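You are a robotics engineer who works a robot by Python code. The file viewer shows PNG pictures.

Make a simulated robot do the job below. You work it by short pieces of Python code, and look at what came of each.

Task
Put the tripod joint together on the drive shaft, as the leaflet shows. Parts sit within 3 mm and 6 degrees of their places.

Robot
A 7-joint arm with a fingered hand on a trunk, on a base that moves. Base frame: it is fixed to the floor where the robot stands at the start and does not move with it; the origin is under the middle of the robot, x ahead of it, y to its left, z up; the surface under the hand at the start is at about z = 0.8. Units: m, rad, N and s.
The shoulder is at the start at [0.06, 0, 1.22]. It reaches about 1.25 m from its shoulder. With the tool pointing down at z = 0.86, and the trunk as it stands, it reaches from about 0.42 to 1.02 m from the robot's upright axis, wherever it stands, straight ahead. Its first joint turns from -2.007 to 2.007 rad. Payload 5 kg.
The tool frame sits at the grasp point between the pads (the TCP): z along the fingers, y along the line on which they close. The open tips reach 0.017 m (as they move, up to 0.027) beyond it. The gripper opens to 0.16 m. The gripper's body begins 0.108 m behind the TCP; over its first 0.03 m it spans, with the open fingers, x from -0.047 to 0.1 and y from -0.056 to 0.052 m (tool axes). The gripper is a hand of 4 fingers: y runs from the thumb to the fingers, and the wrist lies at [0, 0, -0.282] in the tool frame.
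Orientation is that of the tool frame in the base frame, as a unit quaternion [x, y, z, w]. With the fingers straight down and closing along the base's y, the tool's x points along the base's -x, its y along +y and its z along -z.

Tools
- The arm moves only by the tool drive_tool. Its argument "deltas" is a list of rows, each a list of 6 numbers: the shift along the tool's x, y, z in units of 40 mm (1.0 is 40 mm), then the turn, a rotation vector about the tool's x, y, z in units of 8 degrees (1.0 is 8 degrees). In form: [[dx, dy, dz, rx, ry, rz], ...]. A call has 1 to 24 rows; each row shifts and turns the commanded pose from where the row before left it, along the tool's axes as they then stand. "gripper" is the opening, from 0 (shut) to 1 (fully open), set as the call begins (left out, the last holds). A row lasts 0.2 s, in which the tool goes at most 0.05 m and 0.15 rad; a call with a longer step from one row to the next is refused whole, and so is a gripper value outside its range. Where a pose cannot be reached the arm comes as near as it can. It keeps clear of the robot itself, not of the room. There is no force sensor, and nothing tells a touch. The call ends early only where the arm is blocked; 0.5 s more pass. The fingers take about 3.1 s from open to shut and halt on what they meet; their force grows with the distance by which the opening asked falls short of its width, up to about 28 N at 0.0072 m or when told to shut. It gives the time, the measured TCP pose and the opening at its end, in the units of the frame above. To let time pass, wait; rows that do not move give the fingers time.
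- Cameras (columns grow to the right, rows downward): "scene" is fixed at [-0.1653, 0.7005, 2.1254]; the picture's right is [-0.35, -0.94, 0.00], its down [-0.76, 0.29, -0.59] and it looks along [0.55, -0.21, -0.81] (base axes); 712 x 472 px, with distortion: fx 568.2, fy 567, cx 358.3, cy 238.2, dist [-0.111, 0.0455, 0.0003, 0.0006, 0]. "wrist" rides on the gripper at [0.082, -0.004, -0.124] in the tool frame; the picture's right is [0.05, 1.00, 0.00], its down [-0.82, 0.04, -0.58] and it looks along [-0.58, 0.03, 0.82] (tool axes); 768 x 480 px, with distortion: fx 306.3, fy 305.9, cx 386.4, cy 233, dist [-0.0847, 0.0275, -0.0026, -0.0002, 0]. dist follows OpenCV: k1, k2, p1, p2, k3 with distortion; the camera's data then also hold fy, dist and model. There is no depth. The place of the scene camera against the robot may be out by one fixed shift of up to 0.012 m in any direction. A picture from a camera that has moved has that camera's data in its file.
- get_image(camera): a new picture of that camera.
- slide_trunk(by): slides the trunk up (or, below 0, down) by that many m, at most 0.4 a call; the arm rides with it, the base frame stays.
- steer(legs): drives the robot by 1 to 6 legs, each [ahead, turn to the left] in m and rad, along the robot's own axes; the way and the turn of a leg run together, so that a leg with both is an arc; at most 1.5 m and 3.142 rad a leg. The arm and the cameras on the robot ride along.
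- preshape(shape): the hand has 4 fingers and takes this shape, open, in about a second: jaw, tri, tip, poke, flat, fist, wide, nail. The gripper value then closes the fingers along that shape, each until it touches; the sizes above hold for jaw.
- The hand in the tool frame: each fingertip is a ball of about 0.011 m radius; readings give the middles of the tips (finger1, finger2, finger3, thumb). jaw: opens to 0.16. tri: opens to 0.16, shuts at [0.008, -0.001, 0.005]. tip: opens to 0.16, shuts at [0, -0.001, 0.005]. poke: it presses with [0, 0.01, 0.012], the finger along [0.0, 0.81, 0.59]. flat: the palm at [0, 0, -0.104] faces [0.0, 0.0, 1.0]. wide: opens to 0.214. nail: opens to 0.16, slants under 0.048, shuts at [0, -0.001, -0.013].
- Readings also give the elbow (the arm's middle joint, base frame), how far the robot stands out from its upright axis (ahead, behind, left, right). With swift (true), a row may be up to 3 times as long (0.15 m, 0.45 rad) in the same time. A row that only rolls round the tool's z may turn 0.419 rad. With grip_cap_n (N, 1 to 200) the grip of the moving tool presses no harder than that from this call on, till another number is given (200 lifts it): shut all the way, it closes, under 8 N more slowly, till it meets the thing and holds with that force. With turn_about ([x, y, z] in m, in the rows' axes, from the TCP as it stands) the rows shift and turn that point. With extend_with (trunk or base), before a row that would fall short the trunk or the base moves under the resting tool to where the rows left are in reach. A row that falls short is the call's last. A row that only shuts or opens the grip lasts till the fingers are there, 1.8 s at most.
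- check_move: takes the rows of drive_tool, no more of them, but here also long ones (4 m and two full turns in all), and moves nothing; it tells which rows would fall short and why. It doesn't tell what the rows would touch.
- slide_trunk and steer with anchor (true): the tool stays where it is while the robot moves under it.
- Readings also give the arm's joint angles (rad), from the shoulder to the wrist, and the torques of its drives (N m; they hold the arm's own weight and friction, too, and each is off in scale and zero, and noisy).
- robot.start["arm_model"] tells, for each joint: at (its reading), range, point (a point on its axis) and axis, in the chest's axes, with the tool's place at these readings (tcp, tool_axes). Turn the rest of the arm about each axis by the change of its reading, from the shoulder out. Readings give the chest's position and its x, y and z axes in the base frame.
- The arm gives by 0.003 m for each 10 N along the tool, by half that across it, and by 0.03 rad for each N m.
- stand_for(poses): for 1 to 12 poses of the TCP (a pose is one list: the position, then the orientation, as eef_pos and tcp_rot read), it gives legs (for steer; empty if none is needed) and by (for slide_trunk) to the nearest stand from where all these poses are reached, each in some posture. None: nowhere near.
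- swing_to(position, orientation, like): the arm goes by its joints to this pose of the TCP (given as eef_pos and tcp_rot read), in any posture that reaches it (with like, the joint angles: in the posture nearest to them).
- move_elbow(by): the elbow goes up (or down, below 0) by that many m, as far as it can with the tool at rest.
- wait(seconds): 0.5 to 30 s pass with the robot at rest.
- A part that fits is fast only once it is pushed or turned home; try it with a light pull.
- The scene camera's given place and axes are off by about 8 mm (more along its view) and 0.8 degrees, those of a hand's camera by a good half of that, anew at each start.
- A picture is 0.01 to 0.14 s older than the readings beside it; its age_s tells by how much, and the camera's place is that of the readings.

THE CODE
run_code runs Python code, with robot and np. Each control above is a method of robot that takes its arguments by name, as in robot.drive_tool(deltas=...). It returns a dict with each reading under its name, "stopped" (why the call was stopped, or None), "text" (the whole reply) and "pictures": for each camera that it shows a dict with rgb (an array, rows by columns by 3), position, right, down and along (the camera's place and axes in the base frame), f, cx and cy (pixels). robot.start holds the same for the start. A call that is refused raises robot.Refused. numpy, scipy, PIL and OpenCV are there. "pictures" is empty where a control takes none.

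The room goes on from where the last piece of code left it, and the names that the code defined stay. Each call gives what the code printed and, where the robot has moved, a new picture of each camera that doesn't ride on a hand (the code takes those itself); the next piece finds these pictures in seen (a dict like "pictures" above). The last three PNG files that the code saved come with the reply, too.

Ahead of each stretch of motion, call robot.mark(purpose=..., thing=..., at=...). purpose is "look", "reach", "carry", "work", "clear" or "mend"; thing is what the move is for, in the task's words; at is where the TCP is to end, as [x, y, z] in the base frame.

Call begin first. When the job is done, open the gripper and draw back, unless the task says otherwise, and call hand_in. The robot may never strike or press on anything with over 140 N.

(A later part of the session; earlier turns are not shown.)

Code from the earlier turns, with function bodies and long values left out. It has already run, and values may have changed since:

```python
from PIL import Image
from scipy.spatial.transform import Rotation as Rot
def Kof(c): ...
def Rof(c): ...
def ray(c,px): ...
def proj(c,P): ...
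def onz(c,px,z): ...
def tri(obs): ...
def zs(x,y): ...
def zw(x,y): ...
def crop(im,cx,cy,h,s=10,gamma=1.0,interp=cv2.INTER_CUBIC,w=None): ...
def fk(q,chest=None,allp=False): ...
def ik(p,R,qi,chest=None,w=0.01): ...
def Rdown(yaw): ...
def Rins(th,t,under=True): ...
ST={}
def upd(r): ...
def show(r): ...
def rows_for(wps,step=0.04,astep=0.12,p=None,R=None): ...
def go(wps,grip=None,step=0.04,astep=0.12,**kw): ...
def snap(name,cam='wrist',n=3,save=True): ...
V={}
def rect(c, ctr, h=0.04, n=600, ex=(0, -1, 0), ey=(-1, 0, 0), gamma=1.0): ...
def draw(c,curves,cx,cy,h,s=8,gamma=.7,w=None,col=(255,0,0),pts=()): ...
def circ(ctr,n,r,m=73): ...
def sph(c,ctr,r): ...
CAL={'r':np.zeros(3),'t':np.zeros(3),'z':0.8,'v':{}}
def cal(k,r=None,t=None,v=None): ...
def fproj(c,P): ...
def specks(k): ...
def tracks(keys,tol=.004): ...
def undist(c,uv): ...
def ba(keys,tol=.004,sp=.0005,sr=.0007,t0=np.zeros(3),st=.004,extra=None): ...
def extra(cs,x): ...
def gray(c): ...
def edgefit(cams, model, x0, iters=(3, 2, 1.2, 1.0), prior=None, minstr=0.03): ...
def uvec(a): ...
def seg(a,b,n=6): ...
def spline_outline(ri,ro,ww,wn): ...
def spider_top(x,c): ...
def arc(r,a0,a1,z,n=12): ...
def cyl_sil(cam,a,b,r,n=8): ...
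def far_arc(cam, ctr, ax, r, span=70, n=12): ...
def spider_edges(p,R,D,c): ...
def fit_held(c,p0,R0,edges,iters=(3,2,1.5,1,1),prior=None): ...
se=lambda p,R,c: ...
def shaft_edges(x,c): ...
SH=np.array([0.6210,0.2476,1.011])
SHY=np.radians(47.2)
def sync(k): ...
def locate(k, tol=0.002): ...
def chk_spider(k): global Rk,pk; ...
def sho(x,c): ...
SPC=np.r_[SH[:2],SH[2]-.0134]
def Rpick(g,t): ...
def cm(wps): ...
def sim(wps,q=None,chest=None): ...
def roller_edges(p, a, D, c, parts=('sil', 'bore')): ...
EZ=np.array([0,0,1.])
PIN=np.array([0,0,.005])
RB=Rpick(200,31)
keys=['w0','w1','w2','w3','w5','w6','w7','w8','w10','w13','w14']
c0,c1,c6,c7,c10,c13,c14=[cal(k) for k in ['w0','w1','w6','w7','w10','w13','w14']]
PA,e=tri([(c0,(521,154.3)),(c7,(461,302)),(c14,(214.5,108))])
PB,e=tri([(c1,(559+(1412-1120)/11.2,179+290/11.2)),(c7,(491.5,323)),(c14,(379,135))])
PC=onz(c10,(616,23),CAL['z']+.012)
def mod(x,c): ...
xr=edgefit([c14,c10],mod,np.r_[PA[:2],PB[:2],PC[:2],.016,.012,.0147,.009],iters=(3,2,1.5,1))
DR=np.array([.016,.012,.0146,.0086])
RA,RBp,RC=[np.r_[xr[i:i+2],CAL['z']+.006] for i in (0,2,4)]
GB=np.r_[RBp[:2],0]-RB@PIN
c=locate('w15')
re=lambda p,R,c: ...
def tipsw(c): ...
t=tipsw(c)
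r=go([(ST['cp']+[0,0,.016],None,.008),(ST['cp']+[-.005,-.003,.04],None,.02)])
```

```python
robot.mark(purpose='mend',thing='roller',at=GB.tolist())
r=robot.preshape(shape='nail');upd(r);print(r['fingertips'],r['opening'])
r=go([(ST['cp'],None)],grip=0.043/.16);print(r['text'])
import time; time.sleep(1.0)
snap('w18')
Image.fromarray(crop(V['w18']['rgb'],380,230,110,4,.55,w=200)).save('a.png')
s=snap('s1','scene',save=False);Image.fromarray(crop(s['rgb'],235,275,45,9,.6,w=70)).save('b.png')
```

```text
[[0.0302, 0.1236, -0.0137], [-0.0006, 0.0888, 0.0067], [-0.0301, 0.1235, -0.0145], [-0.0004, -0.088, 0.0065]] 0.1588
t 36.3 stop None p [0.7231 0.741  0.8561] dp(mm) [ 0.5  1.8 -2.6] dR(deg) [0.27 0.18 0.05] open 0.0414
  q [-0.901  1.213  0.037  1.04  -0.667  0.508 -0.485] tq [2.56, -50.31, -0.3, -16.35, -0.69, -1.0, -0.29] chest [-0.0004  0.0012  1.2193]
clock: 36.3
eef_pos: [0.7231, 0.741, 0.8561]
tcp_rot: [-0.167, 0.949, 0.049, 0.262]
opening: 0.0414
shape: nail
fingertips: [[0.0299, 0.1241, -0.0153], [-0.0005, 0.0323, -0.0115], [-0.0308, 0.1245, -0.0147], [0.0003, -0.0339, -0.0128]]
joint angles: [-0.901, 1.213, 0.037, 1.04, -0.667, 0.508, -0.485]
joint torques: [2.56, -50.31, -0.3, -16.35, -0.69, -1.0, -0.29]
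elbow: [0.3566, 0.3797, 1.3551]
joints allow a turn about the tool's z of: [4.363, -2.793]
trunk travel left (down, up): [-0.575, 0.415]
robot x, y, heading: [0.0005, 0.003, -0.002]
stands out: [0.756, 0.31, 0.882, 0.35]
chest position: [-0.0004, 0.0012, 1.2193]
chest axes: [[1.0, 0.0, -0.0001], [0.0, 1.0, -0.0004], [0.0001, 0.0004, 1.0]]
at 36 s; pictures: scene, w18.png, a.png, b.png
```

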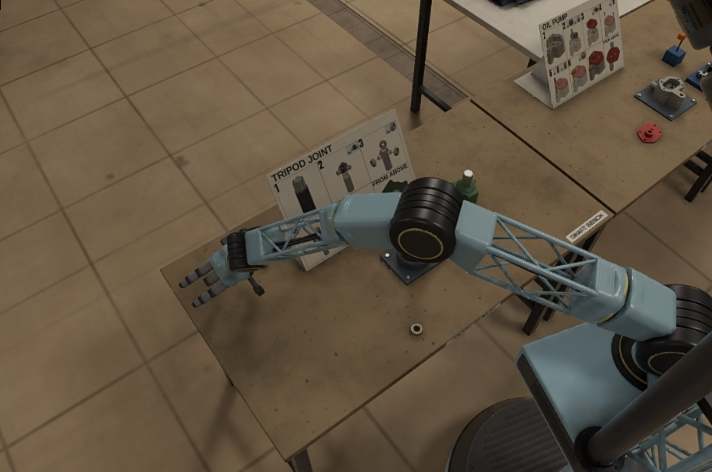

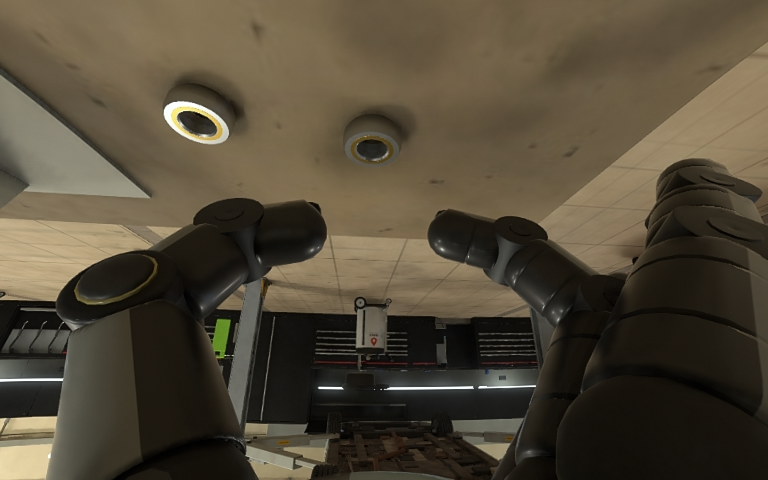

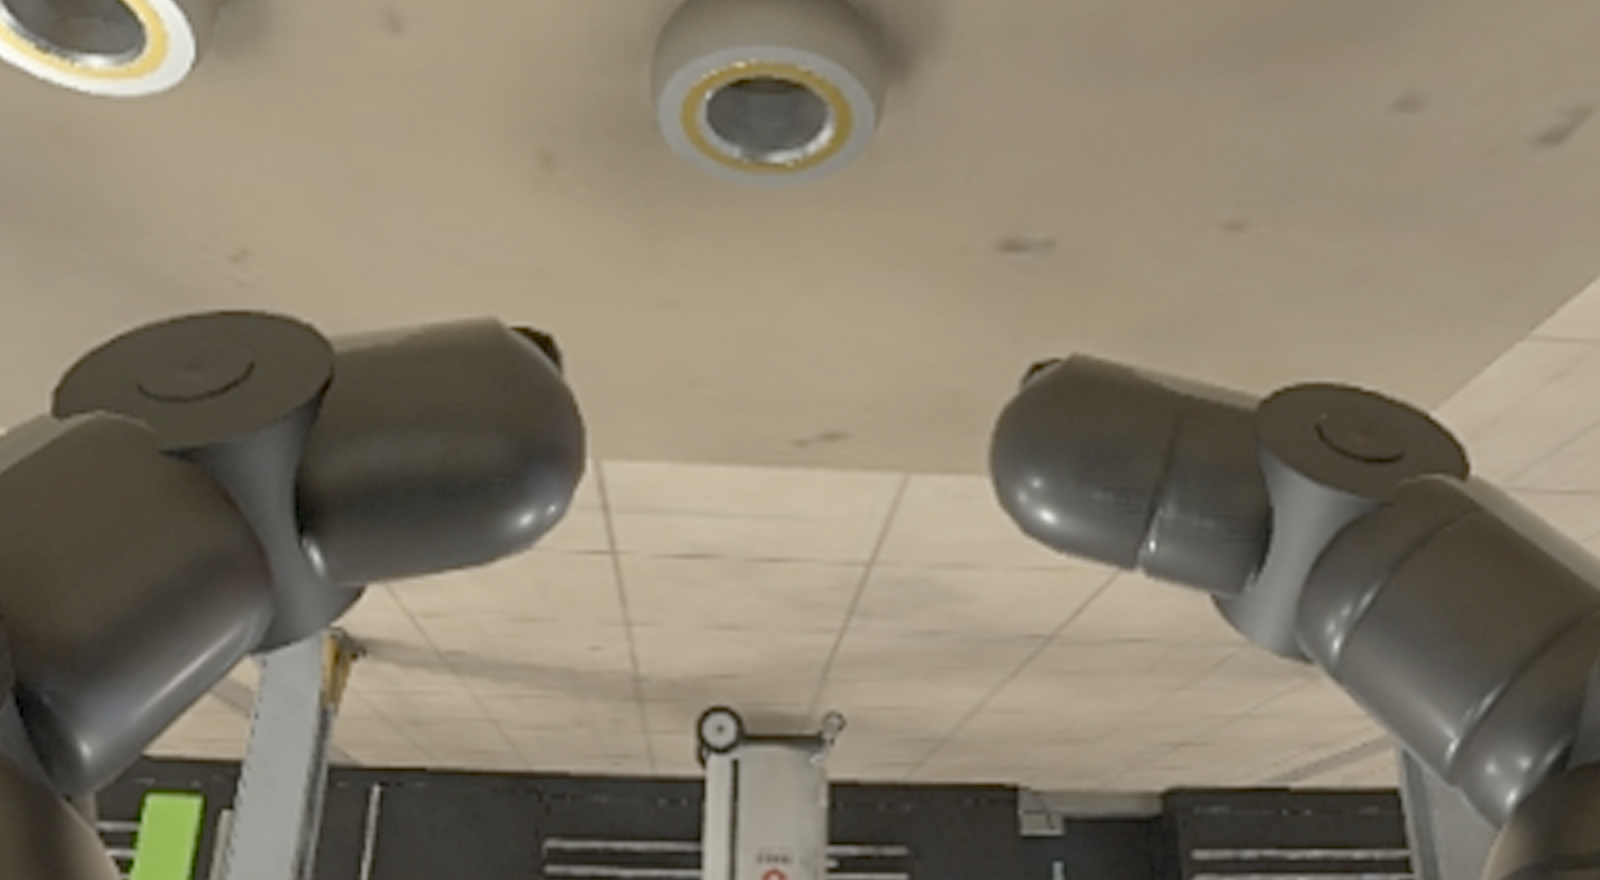

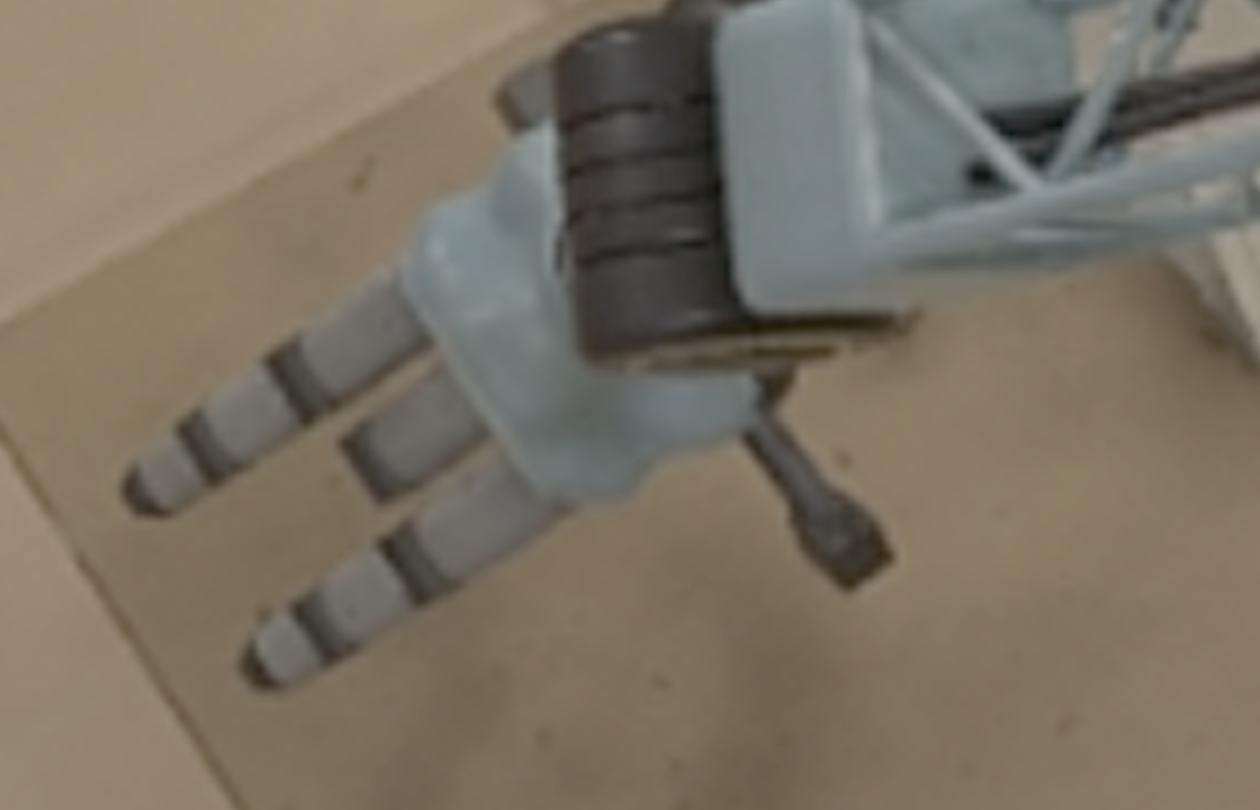

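```python
s=V['s0']
for z in (0.3,0.5,0.7,0.9,1.0,1.1): print(z,[onz(s,p,z)[:2].round(3).tolist() for p in [(520,350),(655,297),(583,450),(515,398),(447,465)]])
def pose(p,R): return [float(v) for v in np.r_[p,Rot.from_matrix(R).as_quat()]]
for t in (0,6,10):
    print(t,robot.stand_for(poses=[pose([.73,.743,.80],Rpick(215,t)),pose([.745,.652,.80],Rpick(180,t))])['text'])
for t in (8,10,12,14):
    print(t);cm([([.725,.74,.83],Rpick(220,t+4)),([.732,.745,.803],Rpick(226,t))])
Image.fromarray(crop(V['s0']['rgb'],560,330,140,4,.7,w=152)).save('a.png')
```

```text
0.3 [[0.416, -0.124], [0.416, -0.718], [0.033, -0.141], [0.268, -0.021], [0.152, 0.285]]
0.5 [[0.352, -0.033], [0.352, -0.563], [0.011, -0.049], [0.22, 0.058], [0.118, 0.331]]
0.7 [[0.288, 0.057], [0.289, -0.407], [-0.01, 0.043], [0.173, 0.137], [0.083, 0.376]]
0.9 [[0.225, 0.147], [0.225, -0.252], [-0.032, 0.136], [0.125, 0.216], [0.048, 0.422]]
1.0 [[0.193, 0.192], [0.193, -0.174], [-0.043, 0.182], [0.102, 0.256], [0.031, 0.445]]
1.1 [[0.161, 0.238], [0.161, -0.096], [-0.054, 0.228], [0.078, 0.295], [0.013, 0.467]]
0 legs: [[0.0, 0.983], [0.2704, 0.0], [0.0, -0.983]]
by: 0.0
6 legs: [[0.0, 0.785], [0.2121, 0.0], [0.0, -0.785]]
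by: 0.0
10 legs: [[0.0, 0.785], [0.2121, 0.0], [0.0, -0.785]]
by: 0.0
8
2 would fall short: row 2 (row 2: the arm is stretched; short by 0.01 m and 0.035 rad; the last pose is in reach with the trunk moved by -0.1 m; with extend_with the robot looks for a place from which the rows are in reach)
fingertips at the last pose, as now bent (base frame): [[0.62, 0.81, 0.812], [0.707, 0.768, 0.813], [0.661, 0.854, 0.821], [0.755, 0.722, 0.814]]
10
2 every row is in reach
fingertips at the last pose, as now bent (base frame): [[0.62, 0.81, 0.811], [0.707, 0.768, 0.813], [0.661, 0.853, 0.822], [0.754, 0.721, 0.814]]
12
2 every row is in reach
fingertips at the last pose, as now bent (base frame): [[0.62, 0.81, 0.81], [0.707, 0.767, 0.813], [0.66, 0.853, 0.823], [0.754, 0.721, 0.814]]
14
2 every row is in reach
fingertips at the last pose, as now bent (base frame): [[0.62, 0.81, 0.809], [0.707, 0.767, 0.813], [0.66, 0.852, 0.824], [0.754, 0.721, 0.814]]
at 36 s; pictures: scene, a.png
```

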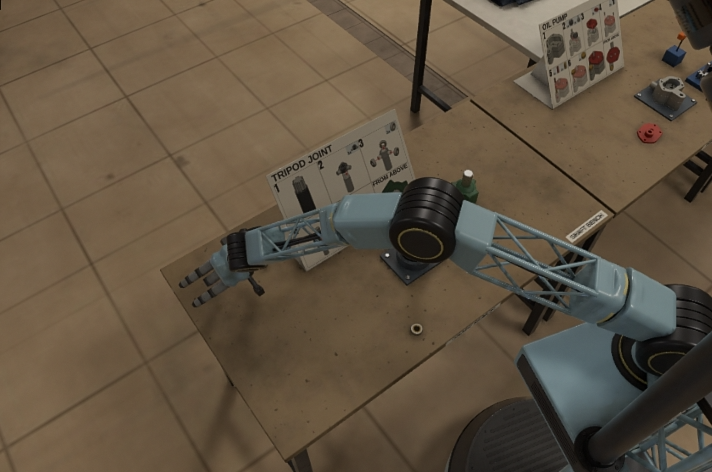

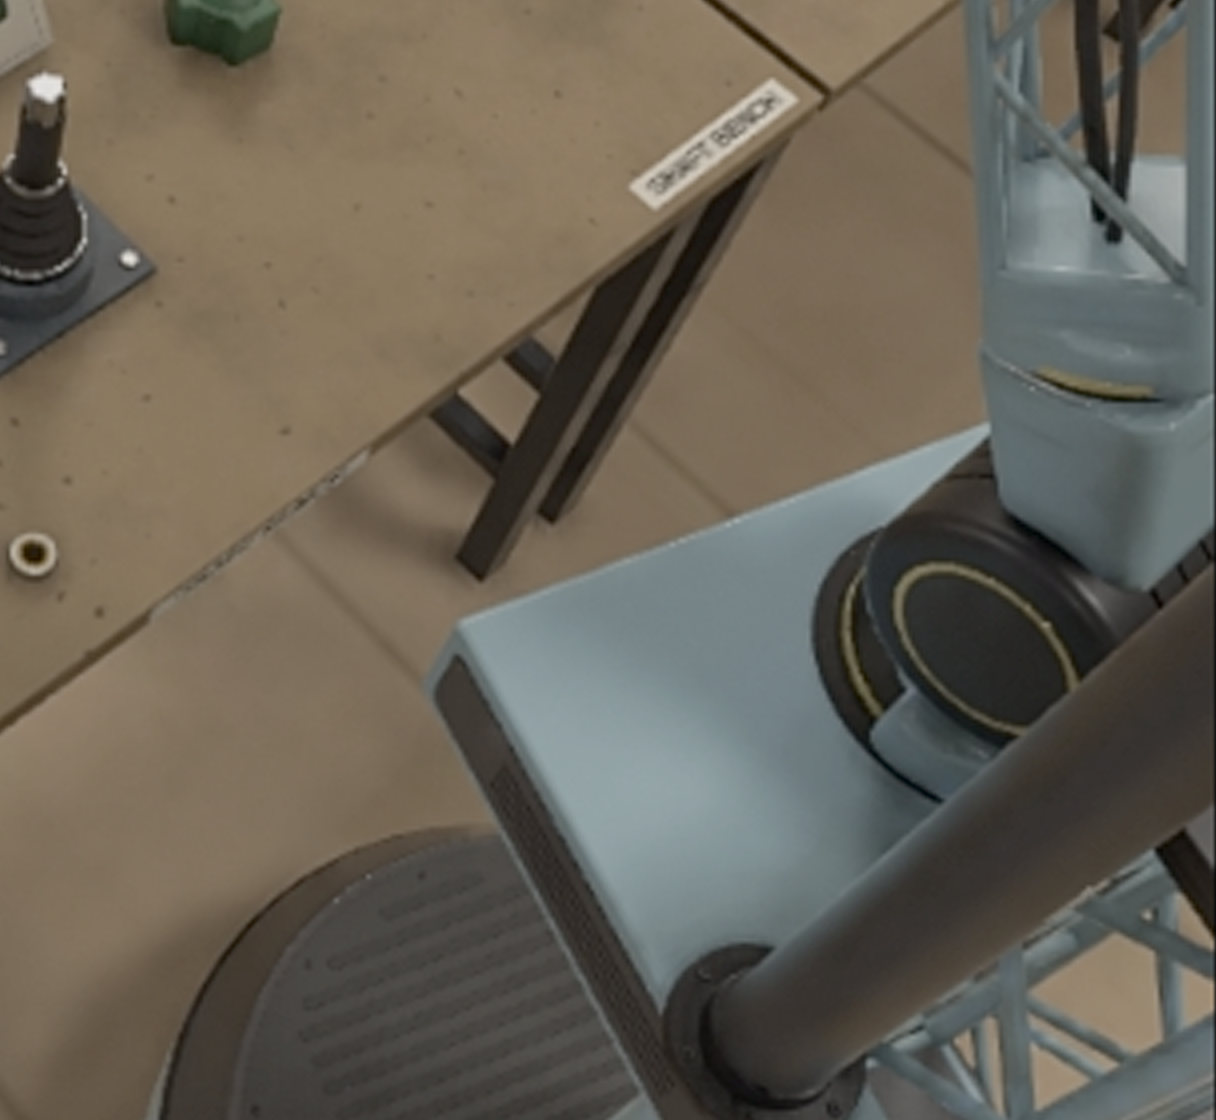

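```python
c=locate('w18')
def fit_flat(c,P0,z=None,parts=('sil','bore')):
    z=CAL['z']+.006 if z is None else z
    x=edgefit([c],lambda x,c:roller_edges(np.r_[x,z],EZ,DR,c,parts),P0[:2],iters=(5,3,1.5,1));return np.r_[x,z]
P=onz(c,(372.5,149.5),CAL['z']+.012);RBp=fit_flat(c,P);print(RBp,fit_flat(c,RA),RA)
sync('w18')
NP=np.array([0,0,-.0125])
def Rroll(R,phi): return R@Rot.from_euler('x',phi,degrees=True).as_matrix()
RB=Rroll(Rpick(224,11),-1.2)
GB=np.r_[RBp[:2],CAL['z']+.014]-RB@NP
print(GB,[ (GB+RB@t).round(4) for t in np.array(ST['r']['fingertips'])])
w=[(GB+[0,0,.022],RB,.015)]
sim(w+[(GB,None)]);cm(w+[(GB,None)])
```

```text
w18 specks 18 med 0.12 v [ 0.94  0.1  -0.07 -0.38 -0.47  0.93] cam-cmd [ 0.6  1.7 -2.8] [0.22 0.04 0.05]
n 49 med 0.17505149090678562
n 64 med 0.10511739016032609
[0.7311 0.7392 0.8062] [0.7451 0.6524 0.8062] [0.7448 0.6524 0.8062]
[0.7326 0.741  0.8019] [array([0.6231, 0.8073, 0.8138]), array([0.7091, 0.7628, 0.814 ]), array([0.6658, 0.8491, 0.8248]), array([0.7545, 0.7147, 0.8138])]
[-0.73  1.49  0.46  0.48 -0.51  1.03 -1.38] 0.002
[-0.74  1.53  0.46  0.43 -0.51  1.03 -1.4 ] 0.0
4 every row is in reach
fingertips at the last pose, as now bent (base frame): [[0.622, 0.808, 0.815], [0.708, 0.762, 0.815], [0.664, 0.849, 0.826], [0.754, 0.715, 0.815]]
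at 36 s; pictures: scene
```

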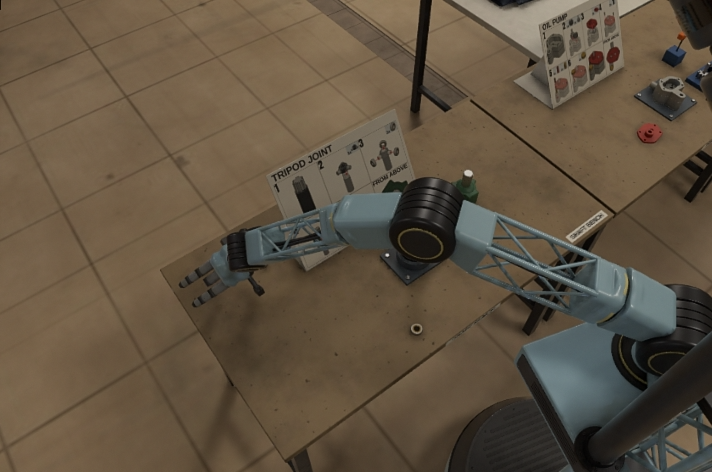

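```python
RB=Rroll(Rpick(224,10.5),-1.0)
GB=np.r_[RBp[:2],CAL['z']+.0135]-RB@NP
robot.mark(purpose='reach',thing='roller',at=GB.tolist())
r=go([(GB+[0,0,.016],RB,.012)],astep=.1)
def look_roller(k,P,z=None):
    snap(k,save=False);c=locate(k);P=fit_flat(c,P,z);t=tipsw(c)
    mid=(t[1]+t[3])/2+c['tR']@np.array([0,.001,0]);d=mid-P
    print('roller',P,'tips',np.array(t).round(4).tolist(),'\nmid-roller mm',d*1e3)
    Image.fromarray(draw(c,[p for p,_ in re(P,np.eye(3),c)]+[sph(c,t[1],.011),sph(c,t[3],.013)],380,215,65,7,.6,w=110)).save('a.png')
    return P,d
RBp,d=look_roller('w19',RBp)
```

```text
t 38.0 stop None p [0.7314 0.7427 0.82  ] dp(mm) [-1.2  1.8  2.6] dR(deg) [ 0.09 -0.02  0.03] open 0.042
  q [-0.737  1.52   0.483  0.422 -0.524  1.065 -1.396] tq [2.55, -53.89, 3.06, -15.88, -0.27, -0.83, -0.36] chest [-0.0005  0.0011  1.2193]
w19 specks 16 med 0.19 v [ 1.06 -0.02 -0.5  -0.05 -0.38 -0.68] cam-cmd [-0.1  0.3  1.7] [0.02 0.01 0.08]
n 60 med 0.19928557897787108
roller [0.7308 0.7392 0.8062] tips [[0.622, 0.8086, 0.8306], [0.709, 0.7631, 0.8311], [0.6656, 0.8494, 0.8414], [0.7542, 0.715, 0.8329]] 
mid-roller mm [ 0.0996  0.5707 25.7763]
at 38 s; pictures: scene, a.png
```

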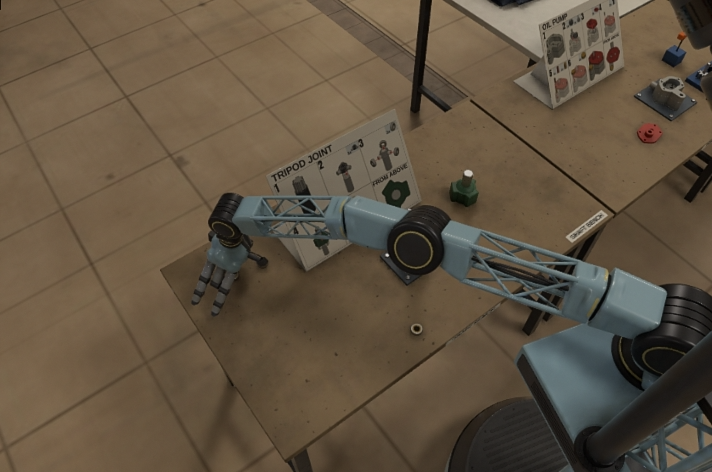

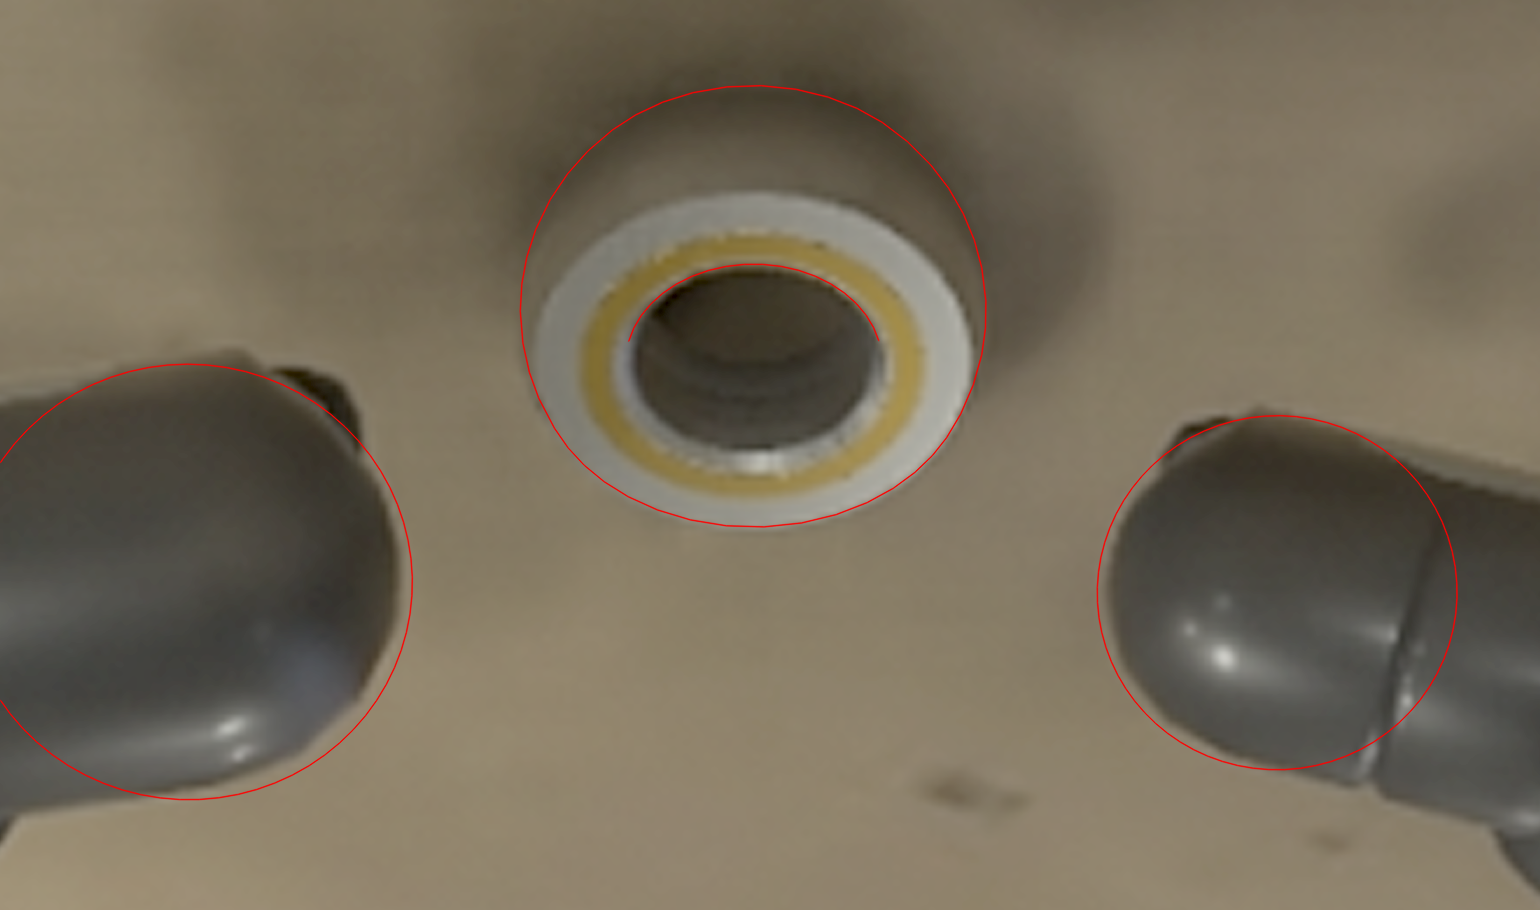

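```python
sync('w19')
r=go([(ST['cp']+[0,-.0003,-.014],None,.007),(ST['cp']+[0,-.0003,-.0192],None,.003)]);print(r['fingertips'])
RBp,d=look_roller('w20',RBp)
r=go([(ST['cp'],None)],grip=0,grip_cap_n=5);print(r['fingertips'])
snap('w21',save=False);locate('w21')
Image.fromarray(np.vstack([crop(V[k]['rgb'],380,230,45,7,.6,w=110) for k in ['w20','w21']])).save('a.png')
```

```text
t 39.3 stop None p [0.7311 0.7407 0.8011] dp(mm) [-1.4 -0.3  1.2] dR(deg) [ 0.07 -0.03 -0.16] open 0.0421
  q [-0.744  1.552  0.478  0.396 -0.524  1.056 -1.4  ] tq [1.96, -50.41, 2.46, -15.2, -0.22, -0.56, -0.33] chest [-0.0004  0.0011  1.2194]
[[0.0299, 0.1255, -0.015], [-0.0005, 0.0323, -0.0115], [-0.0308, 0.1245, -0.0147], [0.0001, -0.0337, -0.0146]]
w20 specks 17 med 0.2 v [ 1.15 -0.47 -0.45 -0.15  0.29 -0.1 ] cam-cmd [-0.6 -0.3  0.2] [ 0.02 -0.07 -0.1 ]
n 58 med 0.1297462801356025
roller [0.731  0.7391 0.8062] tips [[0.6215, 0.8081, 0.8115], [0.7083, 0.7625, 0.812], [0.6651, 0.8489, 0.8223], [0.7535, 0.7144, 0.8139]] 
mid-roller mm [-0.8186  0.0388  6.7454]
t 40.1 stop None p [0.7308 0.7406 0.8006] dp(mm) [-1.7 -0.4  0.7] dR(deg) [ 0.07 -0.03 -0.16] open 0.0318
  q [-0.745  1.552  0.478  0.396 -0.524  1.056 -1.4  ] tq [2.45, -51.39, 2.86, -15.04, -0.17, -0.65, -0.32] chest [-0.0005  0.0011  1.2193]
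[[0.0299, 0.1255, -0.015], [-0.0005, 0.0249, -0.0128], [-0.0308, 0.1245, -0.0147], [-0.0002, -0.0287, -0.0133]]
w21 specks 15 med 0.13 v [ 0.91 -0.71 -0.49  0.11 -0.48  0.32] cam-cmd [-1.1 -0.6 -0.2] [ 0.02 -0.1  -0.08]
at 40 s; pictures: scene, a.png
```

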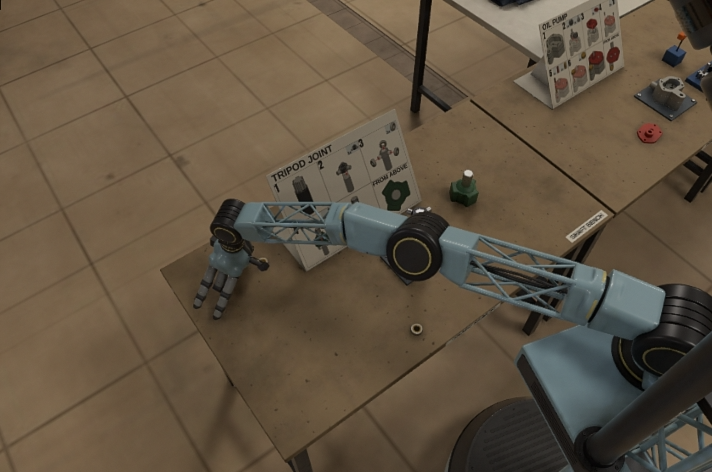

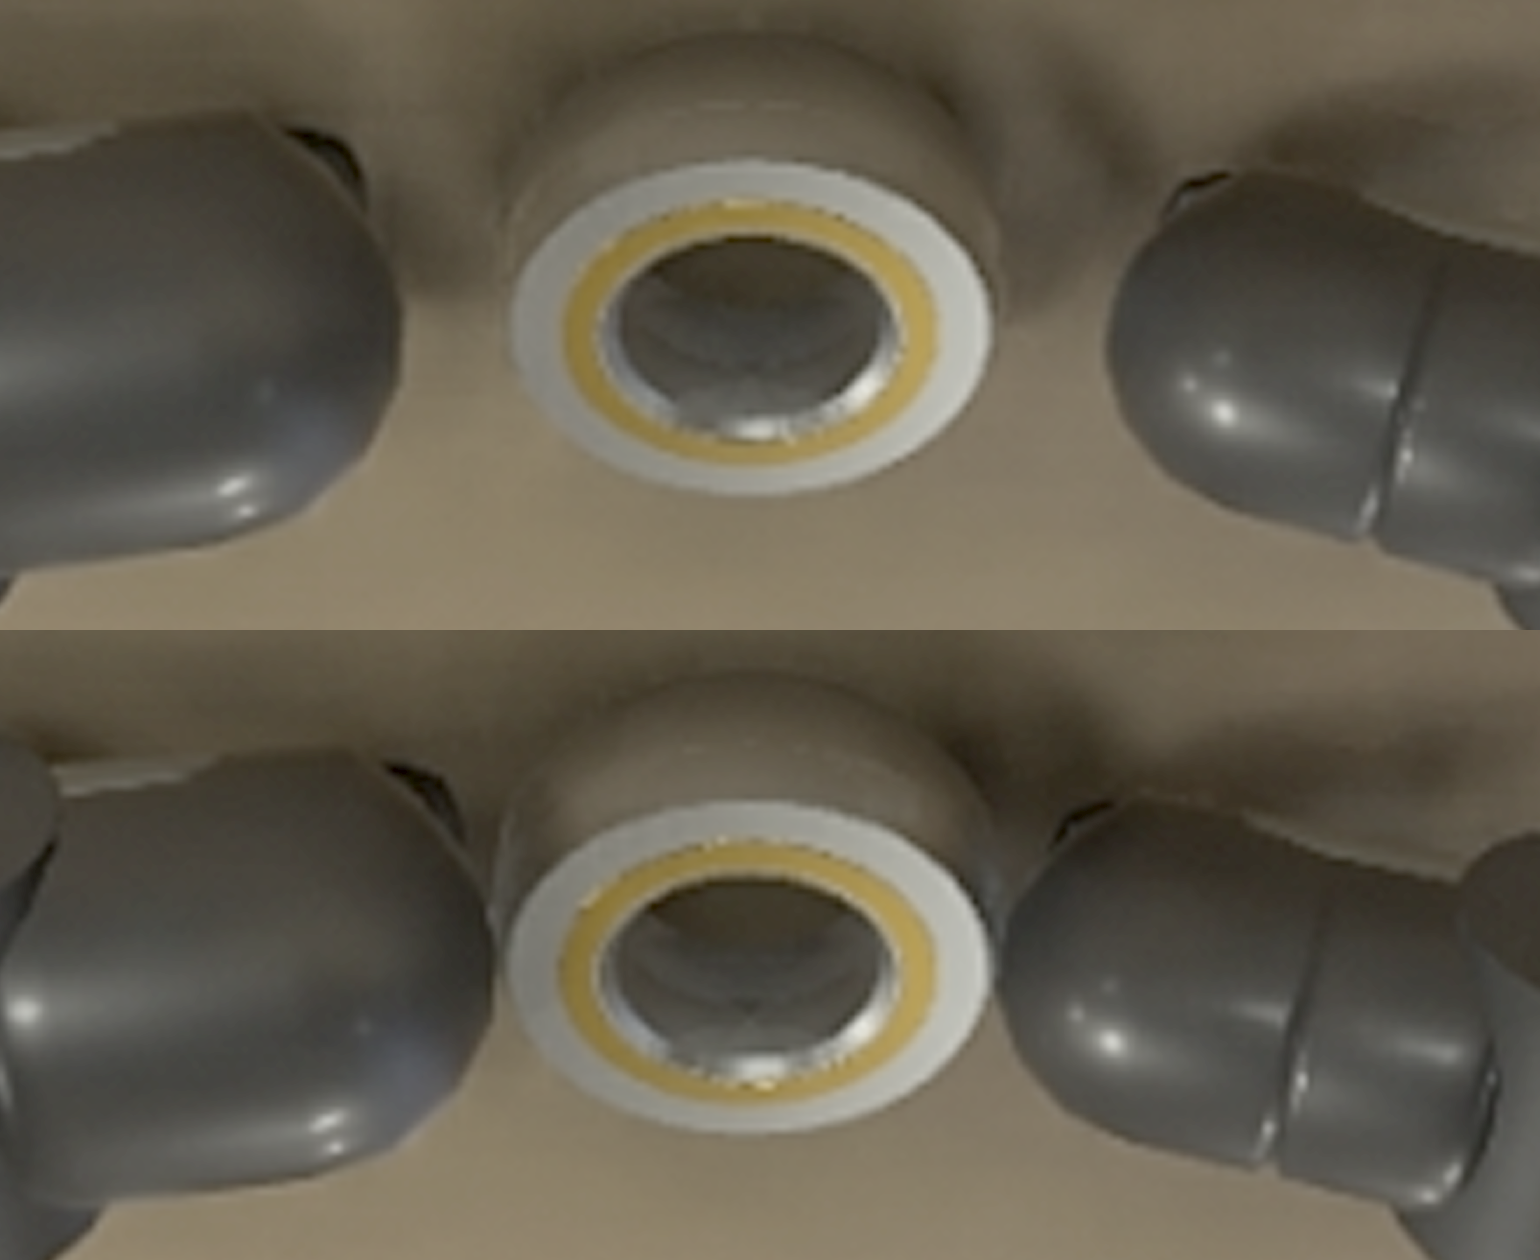

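```python
snap('w21b',save=False)
robot.mark(purpose='carry',thing='roller',at=(SH+[0,0,.005]).tolist())
r=go([(ST['cp']+[0,0,.024],None,.008)]);print(r['fingertips'])
snap('w22',save=False);locate('w22')
Image.fromarray(np.vstack([crop(V[k]['rgb'],380,230,45,7,.6,w=110) for k in ['w21b','w22']])).save('a.png')
```

```text
t 41.2 stop None p [0.7321 0.7397 0.8236] dp(mm) [-0.4 -1.3 -0.3] dR(deg) [ 0.07 -0.03 -0.16] open 0.0155
  q [-0.731  1.501  0.475  0.457 -0.522  1.051 -1.386] tq [2.45, -52.79, 3.7, -16.31, -0.16, -0.65, -0.39] chest [-0.0003  0.0012  1.2193]
[[0.0301, 0.1232, -0.0127], [0.0, 0.0161, -0.0119], [-0.0307, 0.1245, -0.0138], [-0.0003, -0.0219, -0.014]]
w22 specks 17 med 0.17 v [ 0.39 -0.23 -0.51  0.56  0.15 -0.65] cam-cmd [-0.2 -0.8 -0.9] [-0.03  0.01 -0.07]
at 42 s; pictures: scene, a.png
```

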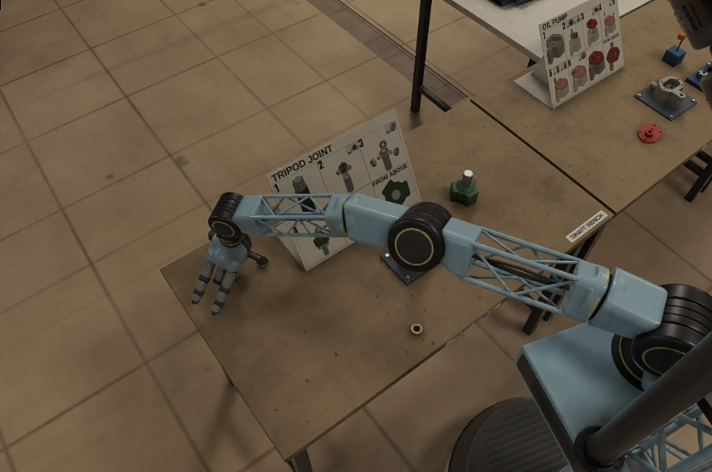

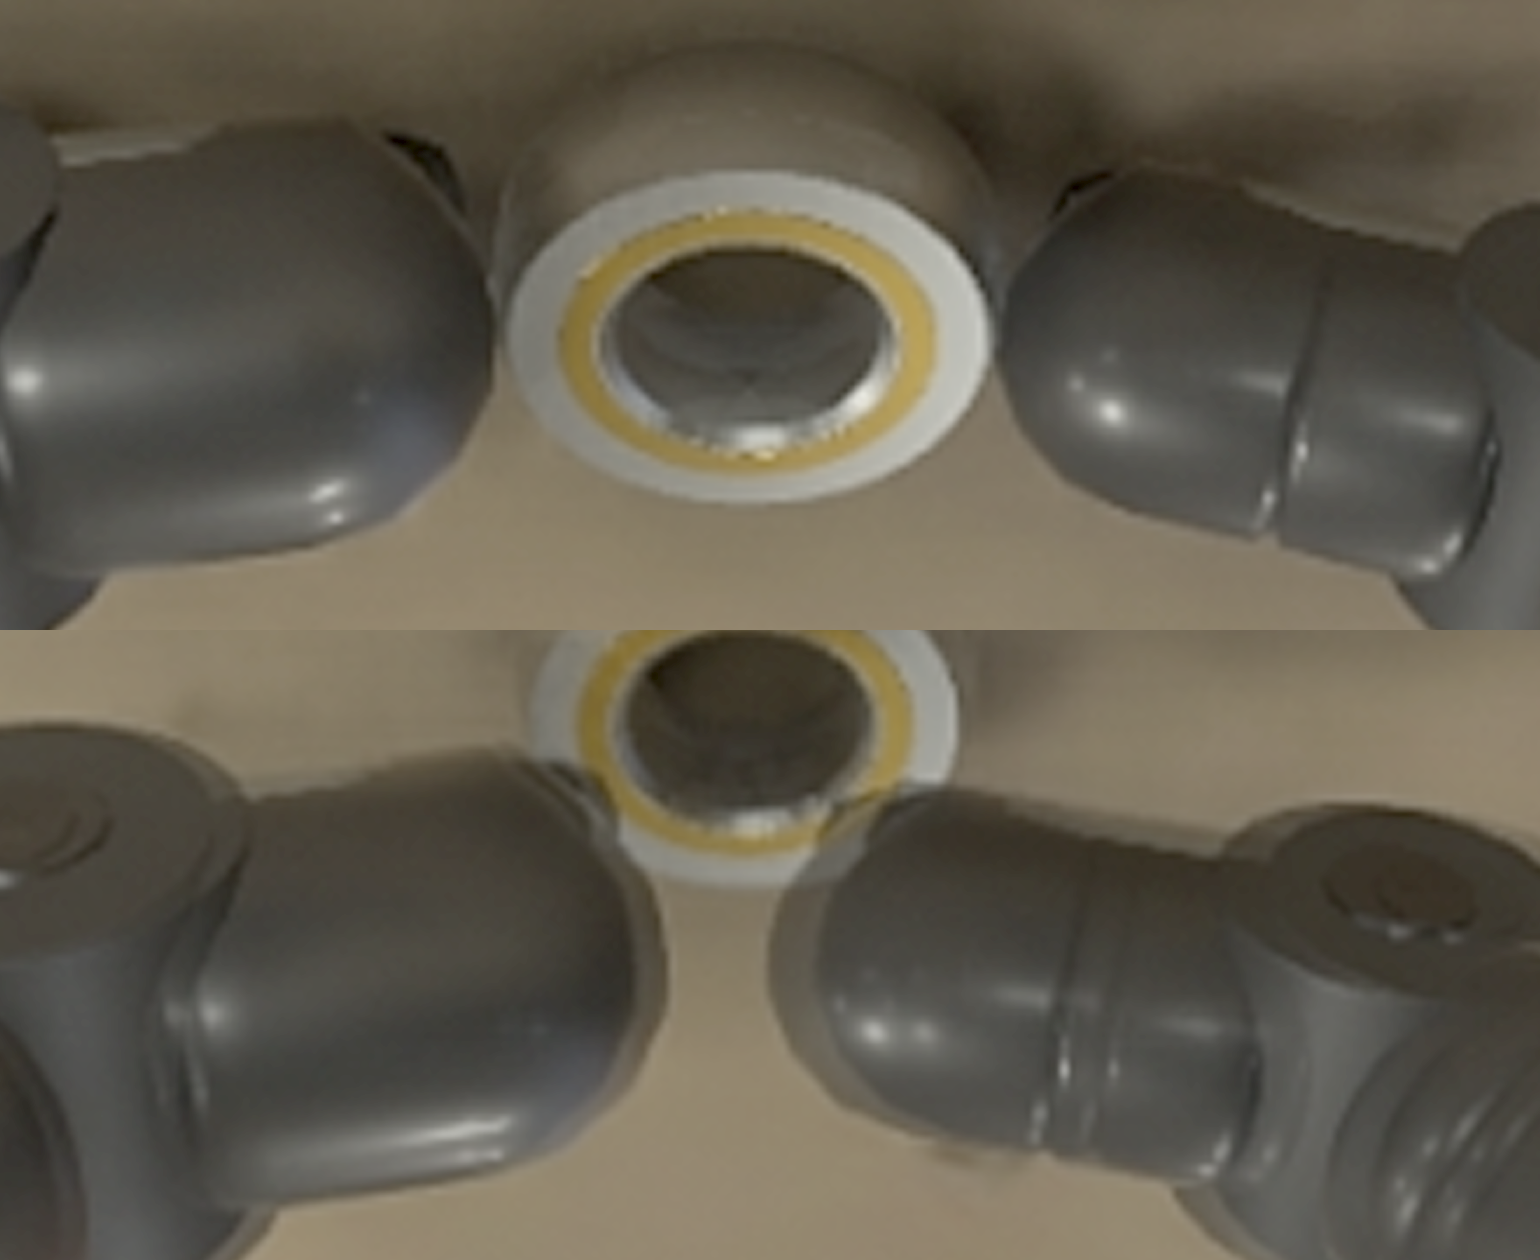

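```python
snap('w23',save=False);c=locate('w23');RBp=fit_flat(c,RBp);print(RBp)
Image.fromarray(crop(c['rgb'],380,222,50,8,.5,w=110)).save('a.png')
Image.fromarray(crop(V['w18']['rgb'],380,232,40,10,.45,w=85)).save('b.png')
```

```text
w23 specks 25 med 0.2 v [ 0.45 -0.18 -0.27  0.68  0.79 -1.57] cam-cmd [-0.1 -0.8 -0.7] [-0.02  0.05 -0.12]
n 47 med 0.17633657563458457
[0.7317 0.7385 0.8062]
at 42 s; pictures: a.png, b.png
```

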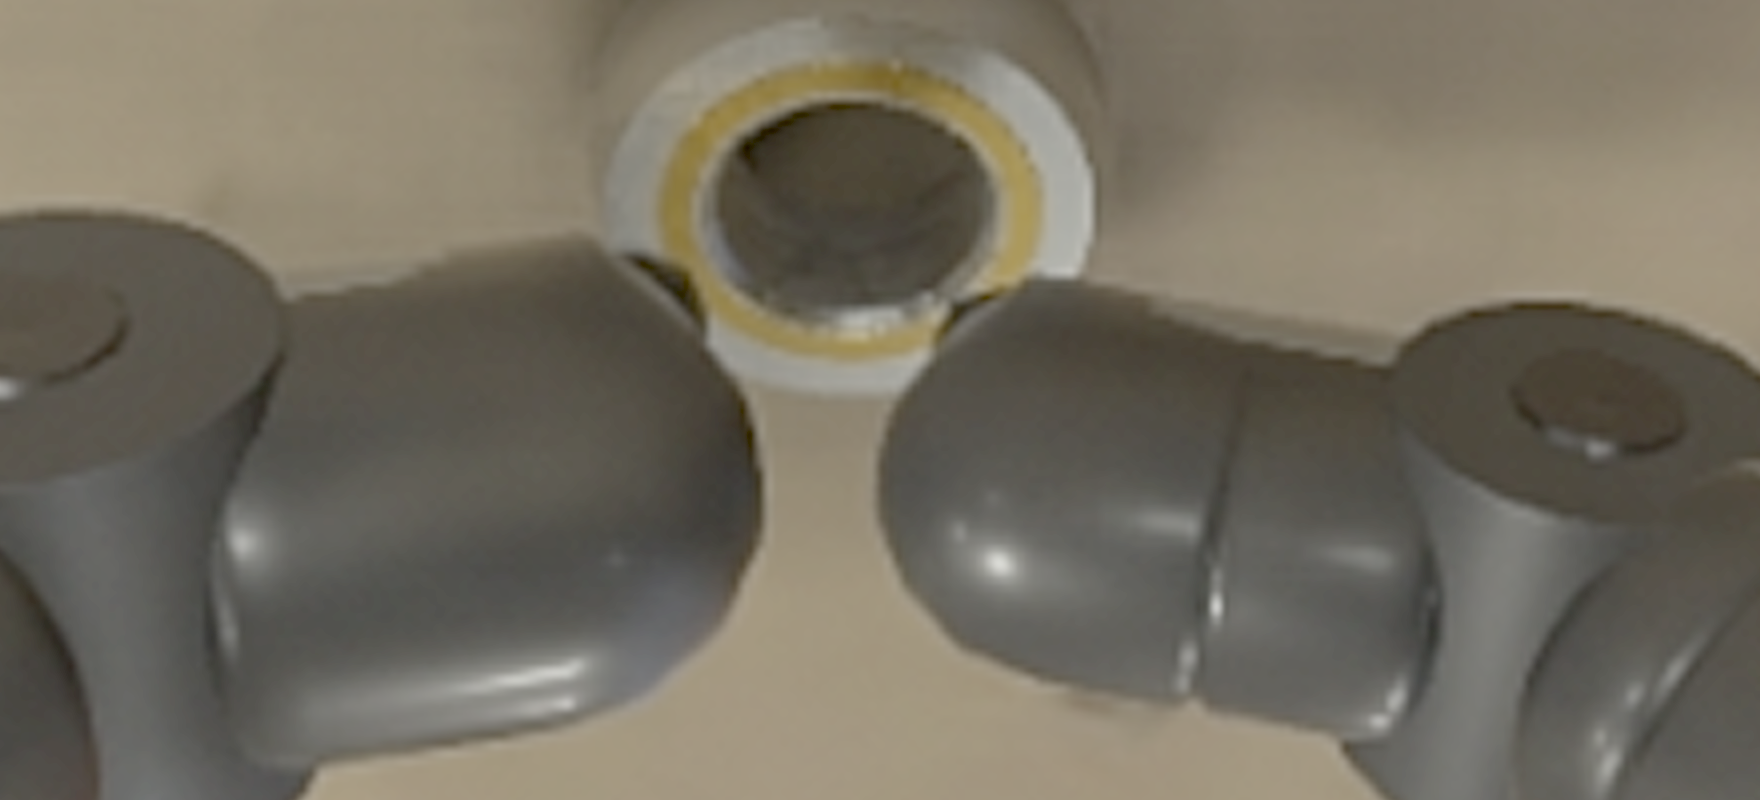

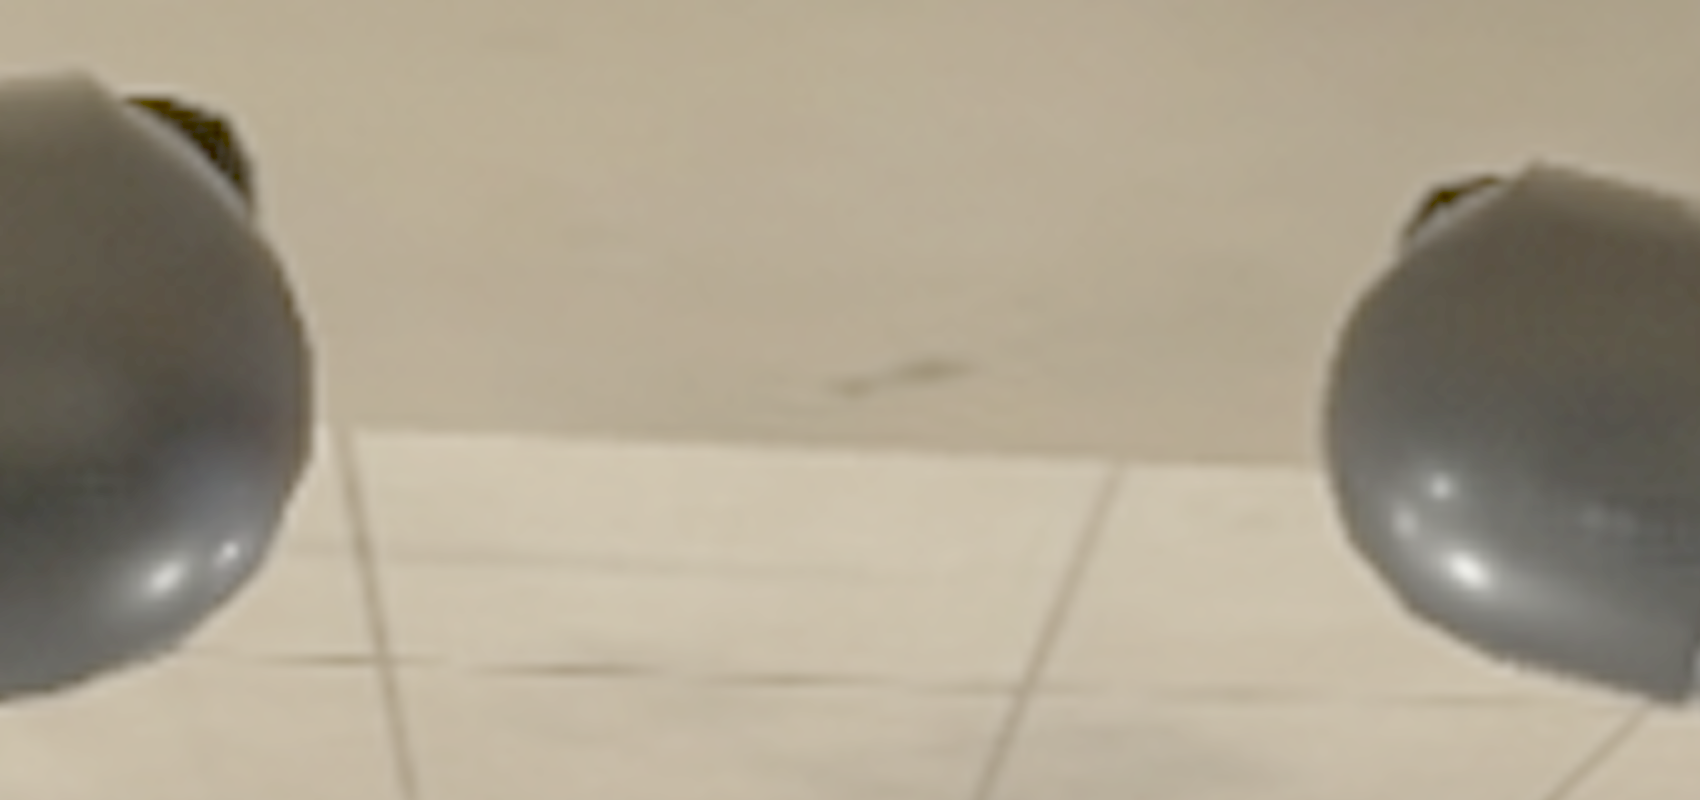

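```python
r=robot.check_move(deltas=[[0,0,0,0,0,0]]);print(r['text'],r.keys())
r=robot.wait(seconds=0.5);upd(r);print(r['text'])
snap('w24',save=False)
Image.fromarray(crop(V['w24']['rgb'],380,222,50,8,.5,w=110)).save('a.png')
```

```text
every row is in reach
fingertips at the last pose, as now bent (base frame): [[0.623, 0.807, 0.833], [0.723, 0.747, 0.834], [0.665, 0.848, 0.845], [0.743, 0.726, 0.837]] dict_keys(['stopped', 'text', 'every row is in reach', 'fingertips at the last pose, as now bent (base frame)', 'pictures'])
clock: 42.1
eef_pos: [0.7322, 0.74, 0.8241]
tcp_rot: [-0.373, 0.923, 0.043, 0.082]
opening: 0.0
shape: nail
fingertips: [[0.0301, 0.1232, -0.0127], [0.0002, 0.0078, -0.0111], [-0.0307, 0.1245, -0.0138], [0.0004, -0.0122, -0.013]]
joint angles: [-0.733, 1.503, 0.475, 0.452, -0.52, 1.052, -1.386]
joint torques: [2.55, -53.2, 3.39, -15.96, -0.2, -0.75, -0.36]
elbow: [0.4206, 0.349, 1.2188]
trunk travel left (down, up): [-0.575, 0.415]
robot x, y, heading: [0.0005, 0.003, -0.002]
stands out: [0.794, 0.31, 0.866, 0.35]
chest position: [-0.0004, 0.0012, 1.2193]
chest axes: [[1.0, 0.0, -0.0001], [0.0, 1.0, -0.0004], [0.0001, 0.0004, 1.0]]
at 42 s; pictures: scene, a.png
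```

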